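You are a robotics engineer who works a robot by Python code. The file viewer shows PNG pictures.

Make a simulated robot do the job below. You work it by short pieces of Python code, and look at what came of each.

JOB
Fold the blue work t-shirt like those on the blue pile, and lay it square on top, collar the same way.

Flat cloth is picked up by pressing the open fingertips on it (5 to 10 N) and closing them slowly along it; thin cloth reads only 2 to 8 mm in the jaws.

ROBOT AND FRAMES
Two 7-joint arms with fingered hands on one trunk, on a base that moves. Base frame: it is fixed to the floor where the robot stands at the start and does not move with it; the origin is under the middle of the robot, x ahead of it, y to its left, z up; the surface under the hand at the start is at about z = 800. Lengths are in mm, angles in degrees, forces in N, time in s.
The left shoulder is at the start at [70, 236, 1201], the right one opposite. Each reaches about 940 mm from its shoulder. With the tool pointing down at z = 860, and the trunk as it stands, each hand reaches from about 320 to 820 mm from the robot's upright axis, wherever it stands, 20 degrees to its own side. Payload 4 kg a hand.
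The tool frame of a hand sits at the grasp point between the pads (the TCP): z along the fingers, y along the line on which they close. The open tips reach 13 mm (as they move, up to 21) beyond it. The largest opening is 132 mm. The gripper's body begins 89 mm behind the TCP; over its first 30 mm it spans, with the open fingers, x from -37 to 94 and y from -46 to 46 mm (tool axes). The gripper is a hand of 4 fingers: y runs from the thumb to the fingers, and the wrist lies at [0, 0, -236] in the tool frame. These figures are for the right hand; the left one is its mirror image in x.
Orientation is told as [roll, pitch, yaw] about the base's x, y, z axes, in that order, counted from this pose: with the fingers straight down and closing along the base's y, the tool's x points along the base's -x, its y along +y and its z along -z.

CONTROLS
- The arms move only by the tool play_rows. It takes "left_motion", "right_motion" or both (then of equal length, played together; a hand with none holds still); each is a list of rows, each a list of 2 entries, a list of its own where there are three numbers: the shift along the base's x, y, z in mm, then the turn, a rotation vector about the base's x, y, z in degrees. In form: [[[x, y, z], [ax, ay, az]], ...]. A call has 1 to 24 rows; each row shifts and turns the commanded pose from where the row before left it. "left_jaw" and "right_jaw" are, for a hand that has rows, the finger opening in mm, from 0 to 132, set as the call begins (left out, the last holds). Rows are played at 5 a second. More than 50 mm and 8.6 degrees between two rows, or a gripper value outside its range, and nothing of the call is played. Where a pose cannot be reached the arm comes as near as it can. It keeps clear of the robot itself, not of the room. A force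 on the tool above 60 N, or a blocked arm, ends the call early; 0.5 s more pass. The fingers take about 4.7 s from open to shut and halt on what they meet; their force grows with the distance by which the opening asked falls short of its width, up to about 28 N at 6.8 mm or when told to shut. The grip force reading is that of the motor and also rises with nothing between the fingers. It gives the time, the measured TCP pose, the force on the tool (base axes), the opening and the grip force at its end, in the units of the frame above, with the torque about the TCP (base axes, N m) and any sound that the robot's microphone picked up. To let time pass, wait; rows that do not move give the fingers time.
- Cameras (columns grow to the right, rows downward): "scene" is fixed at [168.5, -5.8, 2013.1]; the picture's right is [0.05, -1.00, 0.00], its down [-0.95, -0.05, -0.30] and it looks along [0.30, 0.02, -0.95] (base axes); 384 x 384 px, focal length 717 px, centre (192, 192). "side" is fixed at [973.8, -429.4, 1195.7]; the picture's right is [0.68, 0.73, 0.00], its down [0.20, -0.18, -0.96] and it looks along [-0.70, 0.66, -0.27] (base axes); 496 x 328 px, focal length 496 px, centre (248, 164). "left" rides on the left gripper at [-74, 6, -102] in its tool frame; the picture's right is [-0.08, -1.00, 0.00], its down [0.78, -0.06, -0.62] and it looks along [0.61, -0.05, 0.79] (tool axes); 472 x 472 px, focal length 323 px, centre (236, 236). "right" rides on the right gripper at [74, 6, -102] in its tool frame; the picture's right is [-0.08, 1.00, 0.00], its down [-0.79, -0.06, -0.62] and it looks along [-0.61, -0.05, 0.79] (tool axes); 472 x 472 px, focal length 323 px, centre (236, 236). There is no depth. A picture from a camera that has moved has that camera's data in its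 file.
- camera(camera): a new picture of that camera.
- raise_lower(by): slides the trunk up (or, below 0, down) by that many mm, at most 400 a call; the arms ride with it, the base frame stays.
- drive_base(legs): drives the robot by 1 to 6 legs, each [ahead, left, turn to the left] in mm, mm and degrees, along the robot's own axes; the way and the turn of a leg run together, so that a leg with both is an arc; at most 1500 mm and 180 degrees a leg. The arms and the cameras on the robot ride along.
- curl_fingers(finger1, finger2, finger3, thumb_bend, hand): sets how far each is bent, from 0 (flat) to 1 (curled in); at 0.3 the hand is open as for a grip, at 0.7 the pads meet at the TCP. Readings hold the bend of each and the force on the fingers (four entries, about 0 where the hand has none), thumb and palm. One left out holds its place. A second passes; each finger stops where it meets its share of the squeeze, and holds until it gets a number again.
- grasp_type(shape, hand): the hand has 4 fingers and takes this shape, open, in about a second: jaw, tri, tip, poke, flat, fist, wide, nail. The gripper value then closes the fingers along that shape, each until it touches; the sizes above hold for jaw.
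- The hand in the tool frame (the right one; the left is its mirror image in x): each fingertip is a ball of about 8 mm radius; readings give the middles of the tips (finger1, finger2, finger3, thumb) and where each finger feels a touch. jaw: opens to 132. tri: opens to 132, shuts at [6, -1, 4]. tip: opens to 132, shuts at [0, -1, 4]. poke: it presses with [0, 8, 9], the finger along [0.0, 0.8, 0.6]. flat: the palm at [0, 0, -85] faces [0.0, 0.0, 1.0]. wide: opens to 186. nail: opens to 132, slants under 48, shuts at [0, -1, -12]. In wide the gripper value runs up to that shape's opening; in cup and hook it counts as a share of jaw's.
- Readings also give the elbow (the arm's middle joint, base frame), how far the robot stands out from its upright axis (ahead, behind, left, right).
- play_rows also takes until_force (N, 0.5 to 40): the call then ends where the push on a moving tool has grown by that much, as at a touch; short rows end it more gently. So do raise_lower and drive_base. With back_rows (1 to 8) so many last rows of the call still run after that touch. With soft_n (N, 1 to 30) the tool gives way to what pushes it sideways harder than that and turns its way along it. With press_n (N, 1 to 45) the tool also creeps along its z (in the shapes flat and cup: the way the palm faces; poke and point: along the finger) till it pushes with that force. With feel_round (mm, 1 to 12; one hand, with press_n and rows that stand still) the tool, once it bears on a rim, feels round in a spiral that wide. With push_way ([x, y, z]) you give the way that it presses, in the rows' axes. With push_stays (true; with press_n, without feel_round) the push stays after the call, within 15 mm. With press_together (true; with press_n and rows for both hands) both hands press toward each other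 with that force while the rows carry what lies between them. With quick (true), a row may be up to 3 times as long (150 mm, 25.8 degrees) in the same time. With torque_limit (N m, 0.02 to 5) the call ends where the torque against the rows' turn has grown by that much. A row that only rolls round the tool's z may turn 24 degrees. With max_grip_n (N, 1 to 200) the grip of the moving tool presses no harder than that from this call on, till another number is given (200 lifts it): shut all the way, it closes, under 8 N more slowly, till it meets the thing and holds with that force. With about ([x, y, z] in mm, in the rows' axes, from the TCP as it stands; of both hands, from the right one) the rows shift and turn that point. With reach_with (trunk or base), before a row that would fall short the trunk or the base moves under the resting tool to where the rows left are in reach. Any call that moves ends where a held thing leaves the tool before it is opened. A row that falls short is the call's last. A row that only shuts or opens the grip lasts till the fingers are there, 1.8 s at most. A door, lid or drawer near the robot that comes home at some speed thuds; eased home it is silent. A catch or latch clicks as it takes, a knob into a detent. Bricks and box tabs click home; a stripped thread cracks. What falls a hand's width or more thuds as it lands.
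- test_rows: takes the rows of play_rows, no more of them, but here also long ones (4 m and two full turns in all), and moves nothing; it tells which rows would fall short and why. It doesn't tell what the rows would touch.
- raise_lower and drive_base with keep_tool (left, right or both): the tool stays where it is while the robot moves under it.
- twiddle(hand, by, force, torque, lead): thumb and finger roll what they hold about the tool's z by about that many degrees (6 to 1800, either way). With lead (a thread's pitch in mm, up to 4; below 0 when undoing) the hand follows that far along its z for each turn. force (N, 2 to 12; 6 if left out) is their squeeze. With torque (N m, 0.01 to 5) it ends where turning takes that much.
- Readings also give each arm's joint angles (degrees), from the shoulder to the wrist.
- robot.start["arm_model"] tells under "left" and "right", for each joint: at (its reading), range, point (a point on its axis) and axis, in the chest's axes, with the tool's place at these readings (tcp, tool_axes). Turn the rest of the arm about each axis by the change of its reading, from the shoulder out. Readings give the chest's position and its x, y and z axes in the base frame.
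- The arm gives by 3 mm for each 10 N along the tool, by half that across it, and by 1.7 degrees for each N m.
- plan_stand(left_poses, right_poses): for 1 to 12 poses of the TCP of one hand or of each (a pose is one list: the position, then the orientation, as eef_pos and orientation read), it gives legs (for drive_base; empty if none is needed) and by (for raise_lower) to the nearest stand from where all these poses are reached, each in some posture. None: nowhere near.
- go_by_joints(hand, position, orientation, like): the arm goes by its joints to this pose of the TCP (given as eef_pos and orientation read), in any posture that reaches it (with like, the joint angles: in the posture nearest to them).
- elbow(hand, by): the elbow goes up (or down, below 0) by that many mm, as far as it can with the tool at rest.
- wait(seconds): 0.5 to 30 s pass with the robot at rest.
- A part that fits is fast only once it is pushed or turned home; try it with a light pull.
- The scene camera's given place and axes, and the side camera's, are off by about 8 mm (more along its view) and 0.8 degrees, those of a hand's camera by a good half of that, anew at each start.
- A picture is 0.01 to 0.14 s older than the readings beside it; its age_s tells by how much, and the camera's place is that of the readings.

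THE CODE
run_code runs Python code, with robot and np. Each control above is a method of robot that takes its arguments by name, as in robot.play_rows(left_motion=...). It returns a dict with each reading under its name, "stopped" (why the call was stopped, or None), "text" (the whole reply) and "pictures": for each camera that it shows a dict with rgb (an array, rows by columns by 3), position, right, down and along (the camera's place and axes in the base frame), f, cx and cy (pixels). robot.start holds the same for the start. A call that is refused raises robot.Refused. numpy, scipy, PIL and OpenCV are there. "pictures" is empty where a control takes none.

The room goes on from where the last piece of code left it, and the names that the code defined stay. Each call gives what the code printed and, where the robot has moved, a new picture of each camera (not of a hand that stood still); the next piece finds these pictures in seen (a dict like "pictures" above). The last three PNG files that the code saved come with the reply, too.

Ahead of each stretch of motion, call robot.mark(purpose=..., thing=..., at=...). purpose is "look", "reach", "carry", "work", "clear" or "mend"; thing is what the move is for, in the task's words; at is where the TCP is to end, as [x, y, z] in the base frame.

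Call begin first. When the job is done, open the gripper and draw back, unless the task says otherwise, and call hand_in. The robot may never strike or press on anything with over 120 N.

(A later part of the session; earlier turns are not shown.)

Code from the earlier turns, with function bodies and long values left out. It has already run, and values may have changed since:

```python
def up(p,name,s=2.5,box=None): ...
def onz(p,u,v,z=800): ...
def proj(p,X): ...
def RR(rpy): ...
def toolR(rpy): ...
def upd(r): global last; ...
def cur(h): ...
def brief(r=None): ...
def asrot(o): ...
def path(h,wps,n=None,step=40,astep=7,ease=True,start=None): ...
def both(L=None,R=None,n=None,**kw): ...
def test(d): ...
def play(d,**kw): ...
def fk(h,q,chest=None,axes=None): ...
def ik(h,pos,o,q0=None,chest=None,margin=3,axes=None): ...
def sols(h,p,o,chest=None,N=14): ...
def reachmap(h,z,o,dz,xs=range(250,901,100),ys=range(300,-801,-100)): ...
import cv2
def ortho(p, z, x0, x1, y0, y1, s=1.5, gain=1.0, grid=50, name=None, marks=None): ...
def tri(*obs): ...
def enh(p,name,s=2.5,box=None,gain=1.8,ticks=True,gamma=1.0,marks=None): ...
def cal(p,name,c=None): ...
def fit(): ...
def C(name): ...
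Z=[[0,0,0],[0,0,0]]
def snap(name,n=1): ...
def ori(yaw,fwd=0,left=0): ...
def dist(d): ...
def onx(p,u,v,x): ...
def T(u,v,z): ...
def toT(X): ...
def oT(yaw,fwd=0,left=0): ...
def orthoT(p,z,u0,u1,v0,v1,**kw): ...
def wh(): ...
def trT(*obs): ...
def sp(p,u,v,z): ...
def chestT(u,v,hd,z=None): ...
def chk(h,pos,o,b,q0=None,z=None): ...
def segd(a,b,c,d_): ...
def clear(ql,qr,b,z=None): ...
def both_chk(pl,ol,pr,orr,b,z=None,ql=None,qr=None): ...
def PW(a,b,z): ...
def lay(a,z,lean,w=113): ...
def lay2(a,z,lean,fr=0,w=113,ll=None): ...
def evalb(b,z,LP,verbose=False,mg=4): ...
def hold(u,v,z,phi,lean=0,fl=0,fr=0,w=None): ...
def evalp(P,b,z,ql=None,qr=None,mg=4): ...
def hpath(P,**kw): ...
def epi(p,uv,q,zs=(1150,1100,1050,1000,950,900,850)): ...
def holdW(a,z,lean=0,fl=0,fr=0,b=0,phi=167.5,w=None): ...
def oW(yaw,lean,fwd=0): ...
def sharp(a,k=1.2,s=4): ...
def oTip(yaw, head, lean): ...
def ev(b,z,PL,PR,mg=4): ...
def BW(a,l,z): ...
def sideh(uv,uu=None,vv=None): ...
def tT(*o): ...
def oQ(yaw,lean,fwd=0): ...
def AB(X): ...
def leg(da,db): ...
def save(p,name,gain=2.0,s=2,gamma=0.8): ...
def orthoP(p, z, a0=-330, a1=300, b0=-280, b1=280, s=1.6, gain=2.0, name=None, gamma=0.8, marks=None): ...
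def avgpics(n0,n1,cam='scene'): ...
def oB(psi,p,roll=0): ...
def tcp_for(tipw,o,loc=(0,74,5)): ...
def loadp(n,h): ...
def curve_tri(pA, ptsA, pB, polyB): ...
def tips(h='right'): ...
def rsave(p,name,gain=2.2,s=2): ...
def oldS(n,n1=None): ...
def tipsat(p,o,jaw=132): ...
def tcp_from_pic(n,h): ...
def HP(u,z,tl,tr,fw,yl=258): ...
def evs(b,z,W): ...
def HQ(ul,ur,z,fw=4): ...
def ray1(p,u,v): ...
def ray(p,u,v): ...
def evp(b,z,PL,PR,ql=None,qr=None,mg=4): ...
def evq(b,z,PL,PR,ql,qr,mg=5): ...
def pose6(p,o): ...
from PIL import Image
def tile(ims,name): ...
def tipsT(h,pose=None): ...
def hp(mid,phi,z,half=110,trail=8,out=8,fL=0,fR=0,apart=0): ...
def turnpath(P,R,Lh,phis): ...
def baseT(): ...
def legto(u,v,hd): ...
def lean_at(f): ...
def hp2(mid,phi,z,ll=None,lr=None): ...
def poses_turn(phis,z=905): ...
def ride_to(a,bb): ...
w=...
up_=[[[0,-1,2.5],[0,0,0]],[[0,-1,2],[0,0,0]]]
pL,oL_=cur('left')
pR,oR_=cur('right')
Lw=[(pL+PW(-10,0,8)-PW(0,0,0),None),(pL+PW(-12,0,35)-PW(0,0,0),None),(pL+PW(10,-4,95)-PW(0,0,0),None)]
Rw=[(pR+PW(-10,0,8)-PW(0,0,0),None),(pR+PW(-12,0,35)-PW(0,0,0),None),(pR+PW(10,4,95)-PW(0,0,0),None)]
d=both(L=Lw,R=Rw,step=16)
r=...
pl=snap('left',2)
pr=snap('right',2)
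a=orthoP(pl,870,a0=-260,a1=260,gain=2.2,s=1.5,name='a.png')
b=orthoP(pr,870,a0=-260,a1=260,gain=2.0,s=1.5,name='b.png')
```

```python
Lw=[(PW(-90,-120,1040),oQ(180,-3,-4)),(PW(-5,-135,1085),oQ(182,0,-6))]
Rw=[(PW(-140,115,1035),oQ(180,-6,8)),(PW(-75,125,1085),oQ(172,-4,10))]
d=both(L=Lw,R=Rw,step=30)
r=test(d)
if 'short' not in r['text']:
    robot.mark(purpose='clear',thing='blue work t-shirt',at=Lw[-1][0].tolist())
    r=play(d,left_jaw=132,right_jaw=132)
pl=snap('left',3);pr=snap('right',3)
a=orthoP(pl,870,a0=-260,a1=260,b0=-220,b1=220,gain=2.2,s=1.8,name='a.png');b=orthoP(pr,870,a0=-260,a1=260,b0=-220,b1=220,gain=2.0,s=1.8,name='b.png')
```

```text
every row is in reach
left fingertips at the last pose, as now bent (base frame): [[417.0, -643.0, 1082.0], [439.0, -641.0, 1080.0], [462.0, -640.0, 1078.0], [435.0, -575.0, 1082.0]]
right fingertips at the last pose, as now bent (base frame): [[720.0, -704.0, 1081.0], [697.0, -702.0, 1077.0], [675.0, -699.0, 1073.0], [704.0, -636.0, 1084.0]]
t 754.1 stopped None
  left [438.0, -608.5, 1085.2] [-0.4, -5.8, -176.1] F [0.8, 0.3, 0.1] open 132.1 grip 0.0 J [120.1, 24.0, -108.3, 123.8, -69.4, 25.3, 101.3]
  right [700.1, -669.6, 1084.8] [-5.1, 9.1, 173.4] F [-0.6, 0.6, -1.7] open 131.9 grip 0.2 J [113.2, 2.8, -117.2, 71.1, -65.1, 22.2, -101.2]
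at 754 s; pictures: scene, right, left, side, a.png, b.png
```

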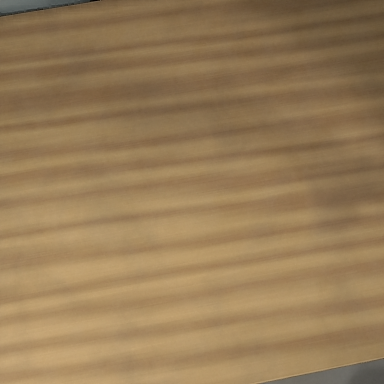

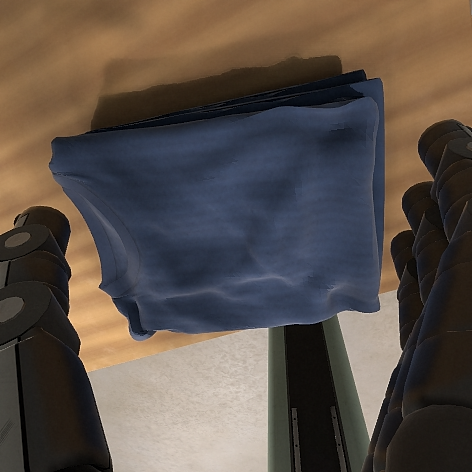

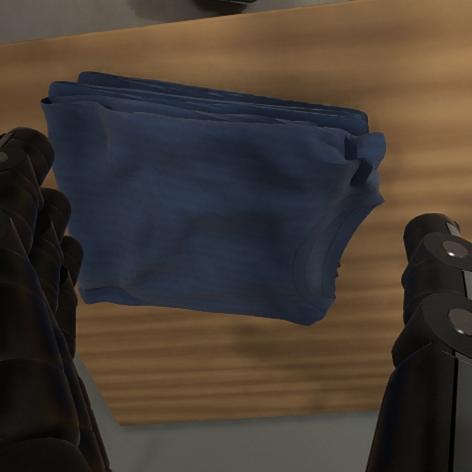

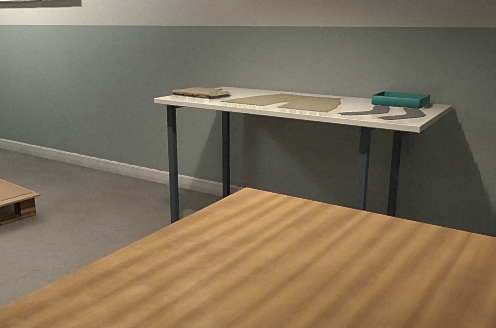

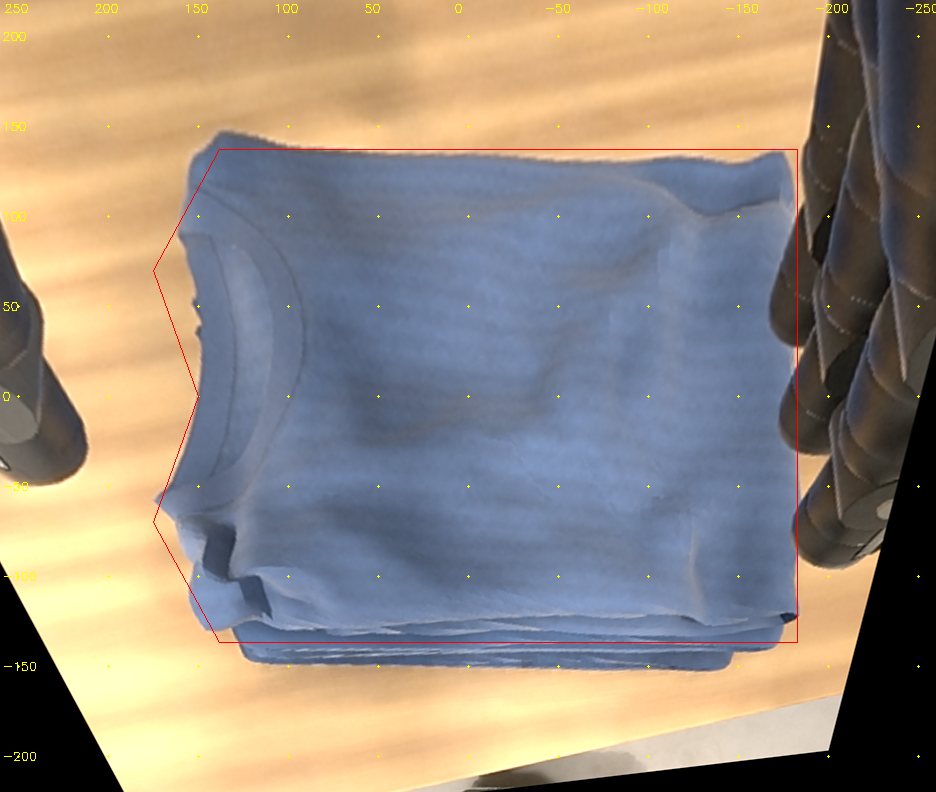

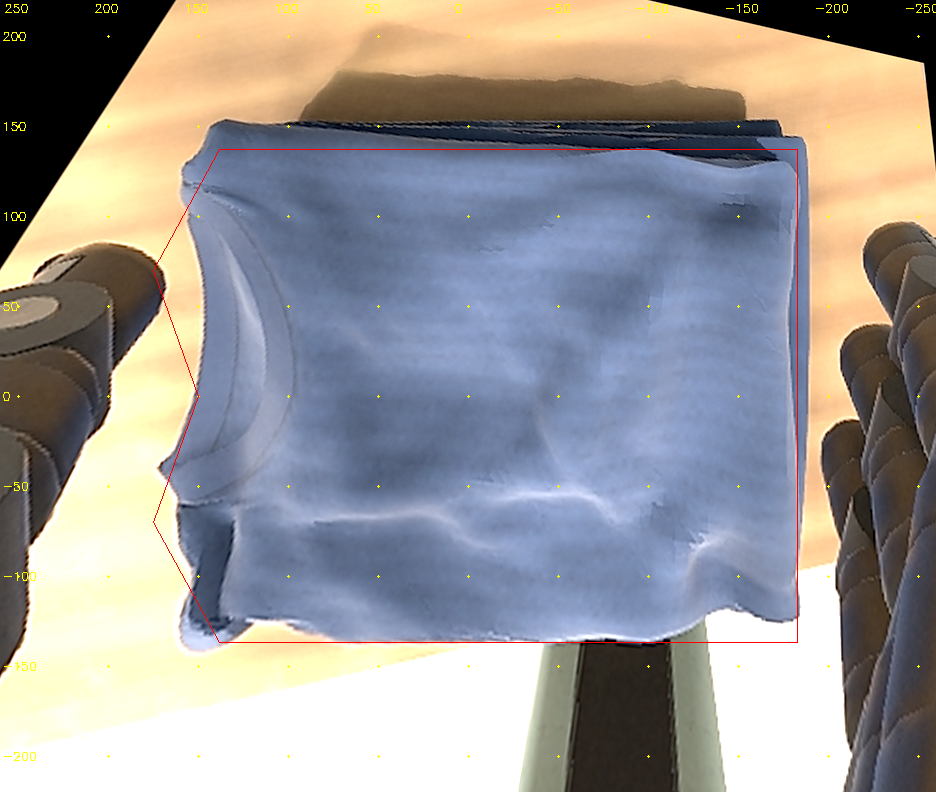

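```python
pl=snap('left',8);pr=snap('right',8)
def crop(p,box,s,gain,name):
    a=np.clip(p['rgb'].astype(float)/255*gain,0,1)**0.85
    im=Image.fromarray((a*255).astype('uint8')).crop(box); im=im.resize((im.width*s,im.height*s),Image.BICUBIC); im.save(name)
crop(pl,(20,50,410,340),3,2.8,'a.png'); crop(pr,(30,50,410,360),3,2.4,'b.png'); crop(pl,(290,90,410,230),7,3.0,'c.png')
for nm,(l_,r_) in dict(collarNear=((383,200),(100,286)),neckLow=((294,265),(122,240)),shNear=((380,135),(140,338)),foldNear=((42,101),(377,310)),foldFar=((86,302),(372,100)),shFar=((312,324),(56,138))).items():
    best=None
    for z in np.arange(830,920,1.):
        e=np.linalg.norm(onz(pl,*l_,z)-onz(pr,*r_,z))
        if best is None or e<best[0]: best=(round(e,1),AB((onz(pl,*l_,z)+onz(pr,*r_,z))/2).tolist())
    print(nm,best)
```

```text
collarNear (np.float64(2.9), [184.0, -51.0, 851.0])
neckLow (np.float64(14.7), [94.0, 31.0, 886.0])
shNear (np.float64(3.5), [141.0, -129.0, 878.0])
foldNear (np.float64(1.4), [-181.0, -122.0, 870.0])
foldFar (np.float64(5.2), [-175.0, 128.0, 874.0])
shFar (np.float64(3.1), [144.0, 153.0, 860.0])
at 754 s; pictures: a.png, b.png, c.png
```

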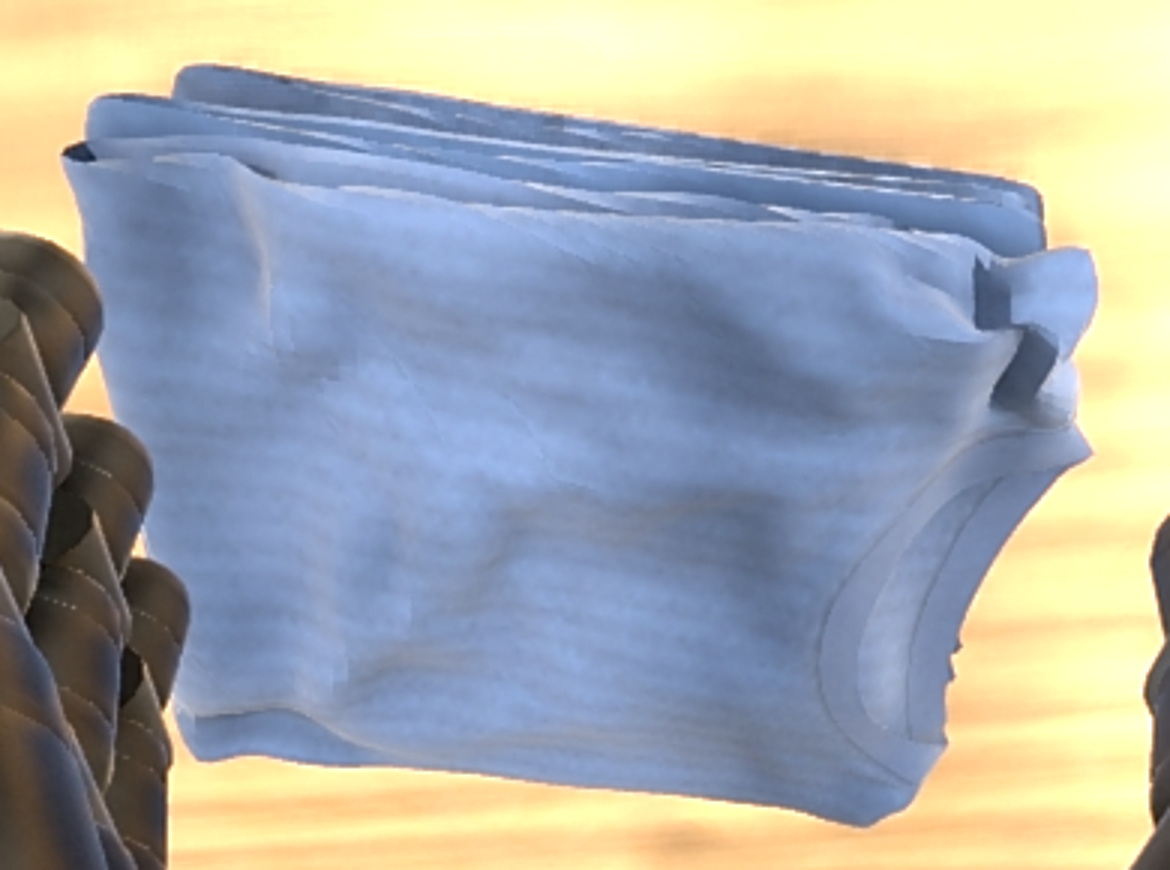

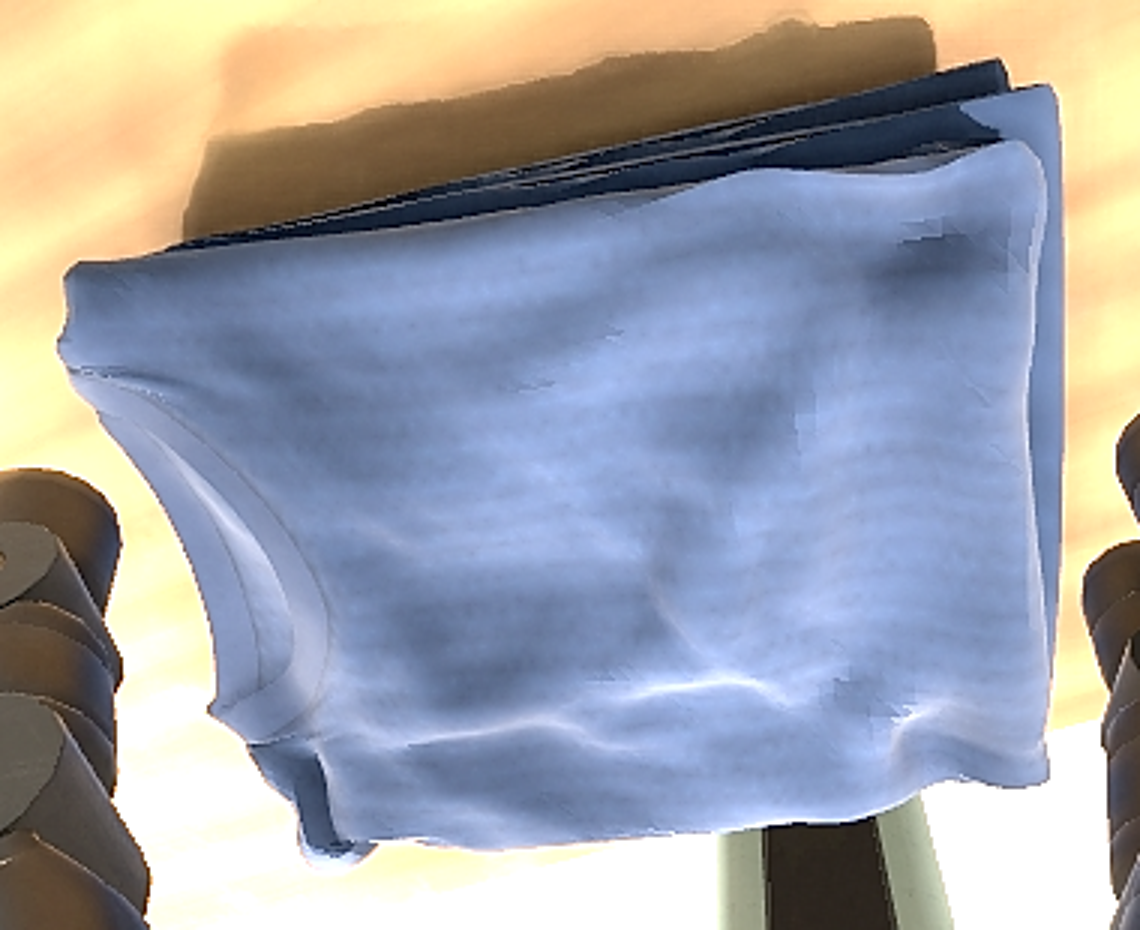

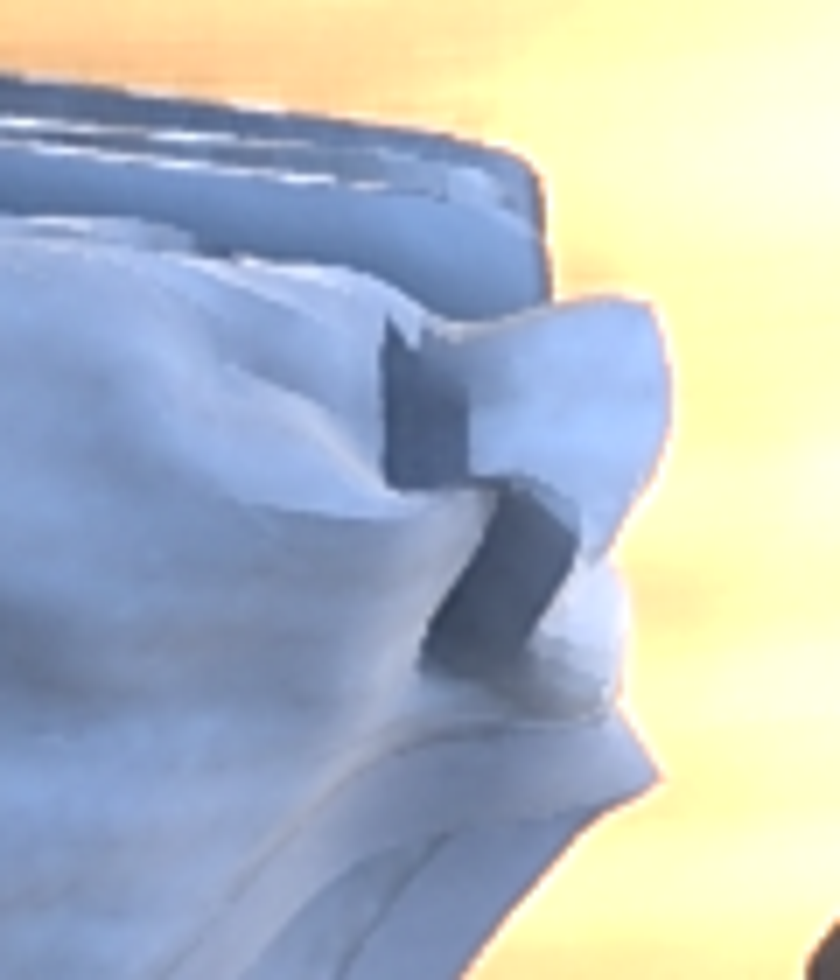

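```python
from scipy.ndimage import gaussian_filter as gf
As=np.arange(200,-210,-2.); Bs=np.arange(170,-160,-2.)
GA,GB=np.meshgrid(As,Bs)
def warp(p,z):
    W=PW(0,0,0)[None,None,:]+GA[...,None]*(PW(1,0,0)-PW(0,0,0))+GB[...,None]*(PW(0,1,0)-PW(0,0,0)); W=W.copy(); W[...,2]=z
    uv_=proj(p,W).astype(np.float32); g=np.log(p['rgb'].astype(np.float32).sum(2)+5)
    return cv2.remap(g,uv_[...,0]-.5,uv_[...,1]-.5,cv2.INTER_LINEAR)
zs=np.arange(850,925,2.); sc_=[]
for z in zs:
    a=warp(pl,z); b=warp(pr,z); a=gf(a,1)-gf(a,8); b=gf(b,1)-gf(b,8)
    sc_.append(gf(a*b,9)/np.sqrt(gf(a*a,9)*gf(b*b,9)+1e-9))
sc_=np.array(sc_); zi=zs[sc_.argmax(0)]; cf=sc_.max(0)
print('a:',As[20:190:15])
for i in range(20,150,12): print(int(Bs[i]),[f"{int(zi[i,j])}/{cf[i,j]:.1f}" for j in range(20,190,15)])
```

```text
a: [ 160.  130.  100.   70.   40.   10.  -20.  -50.  -80. -110. -140. -170.]
130 ['864/0.8', '862/0.7', '852/0.5', '852/0.4', '886/0.5', '890/0.5', '894/0.6', '850/0.5', '850/0.5', '850/0.5', '850/0.5', '850/0.3']
106 ['864/0.5', '862/0.5', '884/0.3', '886/0.5', '888/0.5', '892/0.6', '890/0.5', '880/0.3', '878/0.4', '884/0.4', '886/0.4', '890/0.0']
82 ['862/0.4', '864/0.4', '876/0.4', '884/0.6', '888/0.6', '892/0.6', '886/0.5', '878/0.4', '880/0.4', '884/0.5', '884/0.3', '924/0.1']
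58 ['856/0.4', '866/0.6', '876/0.6', '884/0.8', '884/0.8', '882/0.8', '880/0.8', '880/0.6', '886/0.7', '886/0.7', '882/0.2', '872/0.2']
34 ['854/0.5', '866/0.7', '876/0.7', '884/0.8', '880/0.8', '876/0.9', '876/0.8', '880/0.6', '890/0.8', '888/0.6', '924/0.1', '882/0.2']
10 ['852/0.7', '866/0.8', '874/0.8', '882/0.9', '880/0.8', '874/0.8', '876/0.8', '882/0.7', '890/0.7', '886/0.5', '852/0.1', '924/-0.0']
-14 ['854/0.8', '862/0.9', '880/0.8', '886/0.8', '888/0.8', '886/0.7', '886/0.7', '888/0.8', '888/0.6', '876/0.7', '854/0.2', '850/0.2']
-38 ['856/0.7', '868/0.8', '884/0.8', '888/0.8', '888/0.9', '886/0.8', '886/0.8', '886/0.8', '880/0.7', '878/0.8', '874/0.2', '850/0.3']
-62 ['874/0.6', '872/0.8', '882/0.7', '886/0.8', '888/0.8', '884/0.8', '882/0.8', '882/0.8', '878/0.8', '878/0.8', '874/0.3', '850/0.2']
-86 ['878/0.7', '876/0.7', '892/0.6', '890/0.7', '890/0.8', '890/0.8', '886/0.6', '882/0.6', '878/0.6', '878/0.6', '872/0.4', '924/0.3']
-110 ['890/0.7', '892/0.7', '892/0.4', '892/0.4', '892/0.6', '892/0.7', '892/0.6', '882/0.3', '880/0.5', '872/0.4', '870/0.3', '924/0.6']
at 754 s; pictures: none, as the robot has not moved
```

```python
r=upd(robot.wait(seconds=2)); brief(r)
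pl2=snap('left',4);pr2=snap('right',4)
for a,b in((pl,pl2),(pr,pr2)):
    dd=np.abs(gf(a['rgb'].mean(2),1.5)-gf(b['rgb'].mean(2),1.5)); print(dd.max().round(1),dd.mean().round(2))
orthoP(pl2,872,a0=-260,a1=260,b0=-220,b1=220,gain=2.2,s=1.5,name='a.png');
```

```text
t 756.1 stopped None
  left [438.0, -608.1, 1085.2] [-0.4, -5.8, -176.0] F [0.7, 0.2, 0.3] open 132.1 grip 0.0 J [120.1, 23.9, -108.3, 123.7, -69.4, 25.3, 101.3]
  right [700.0, -669.2, 1084.9] [-5.1, 9.1, 173.4] F [-0.5, 0.6, -1.6] open 131.9 grip 0.0 J [113.2, 2.9, -117.2, 71.2, -65.0, 22.2, -101.3]
7.1 1.81
10.0 2.96
at 756 s; pictures: scene, side, a.png
```

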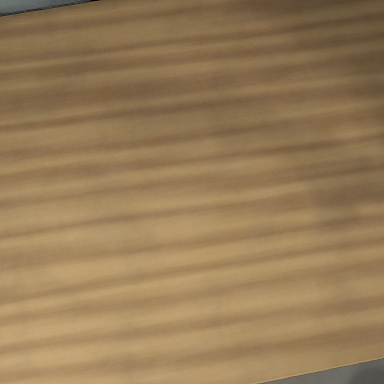

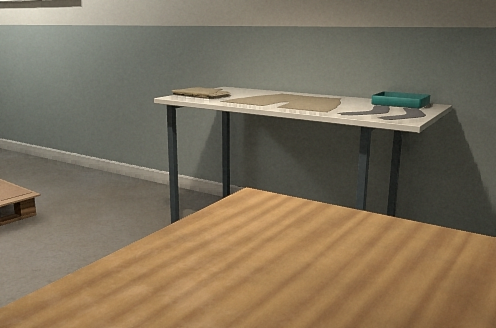

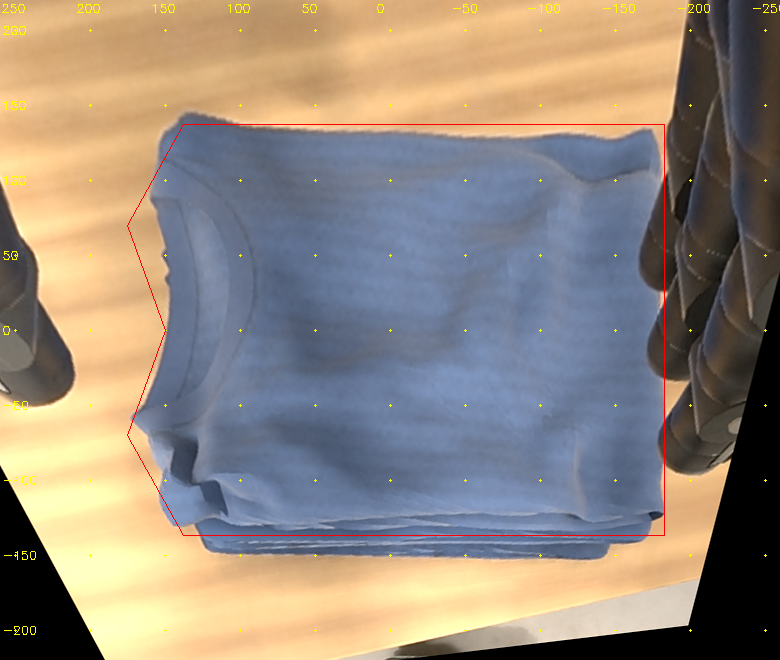

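Request:
hand_in()

```text
Handed in.
```

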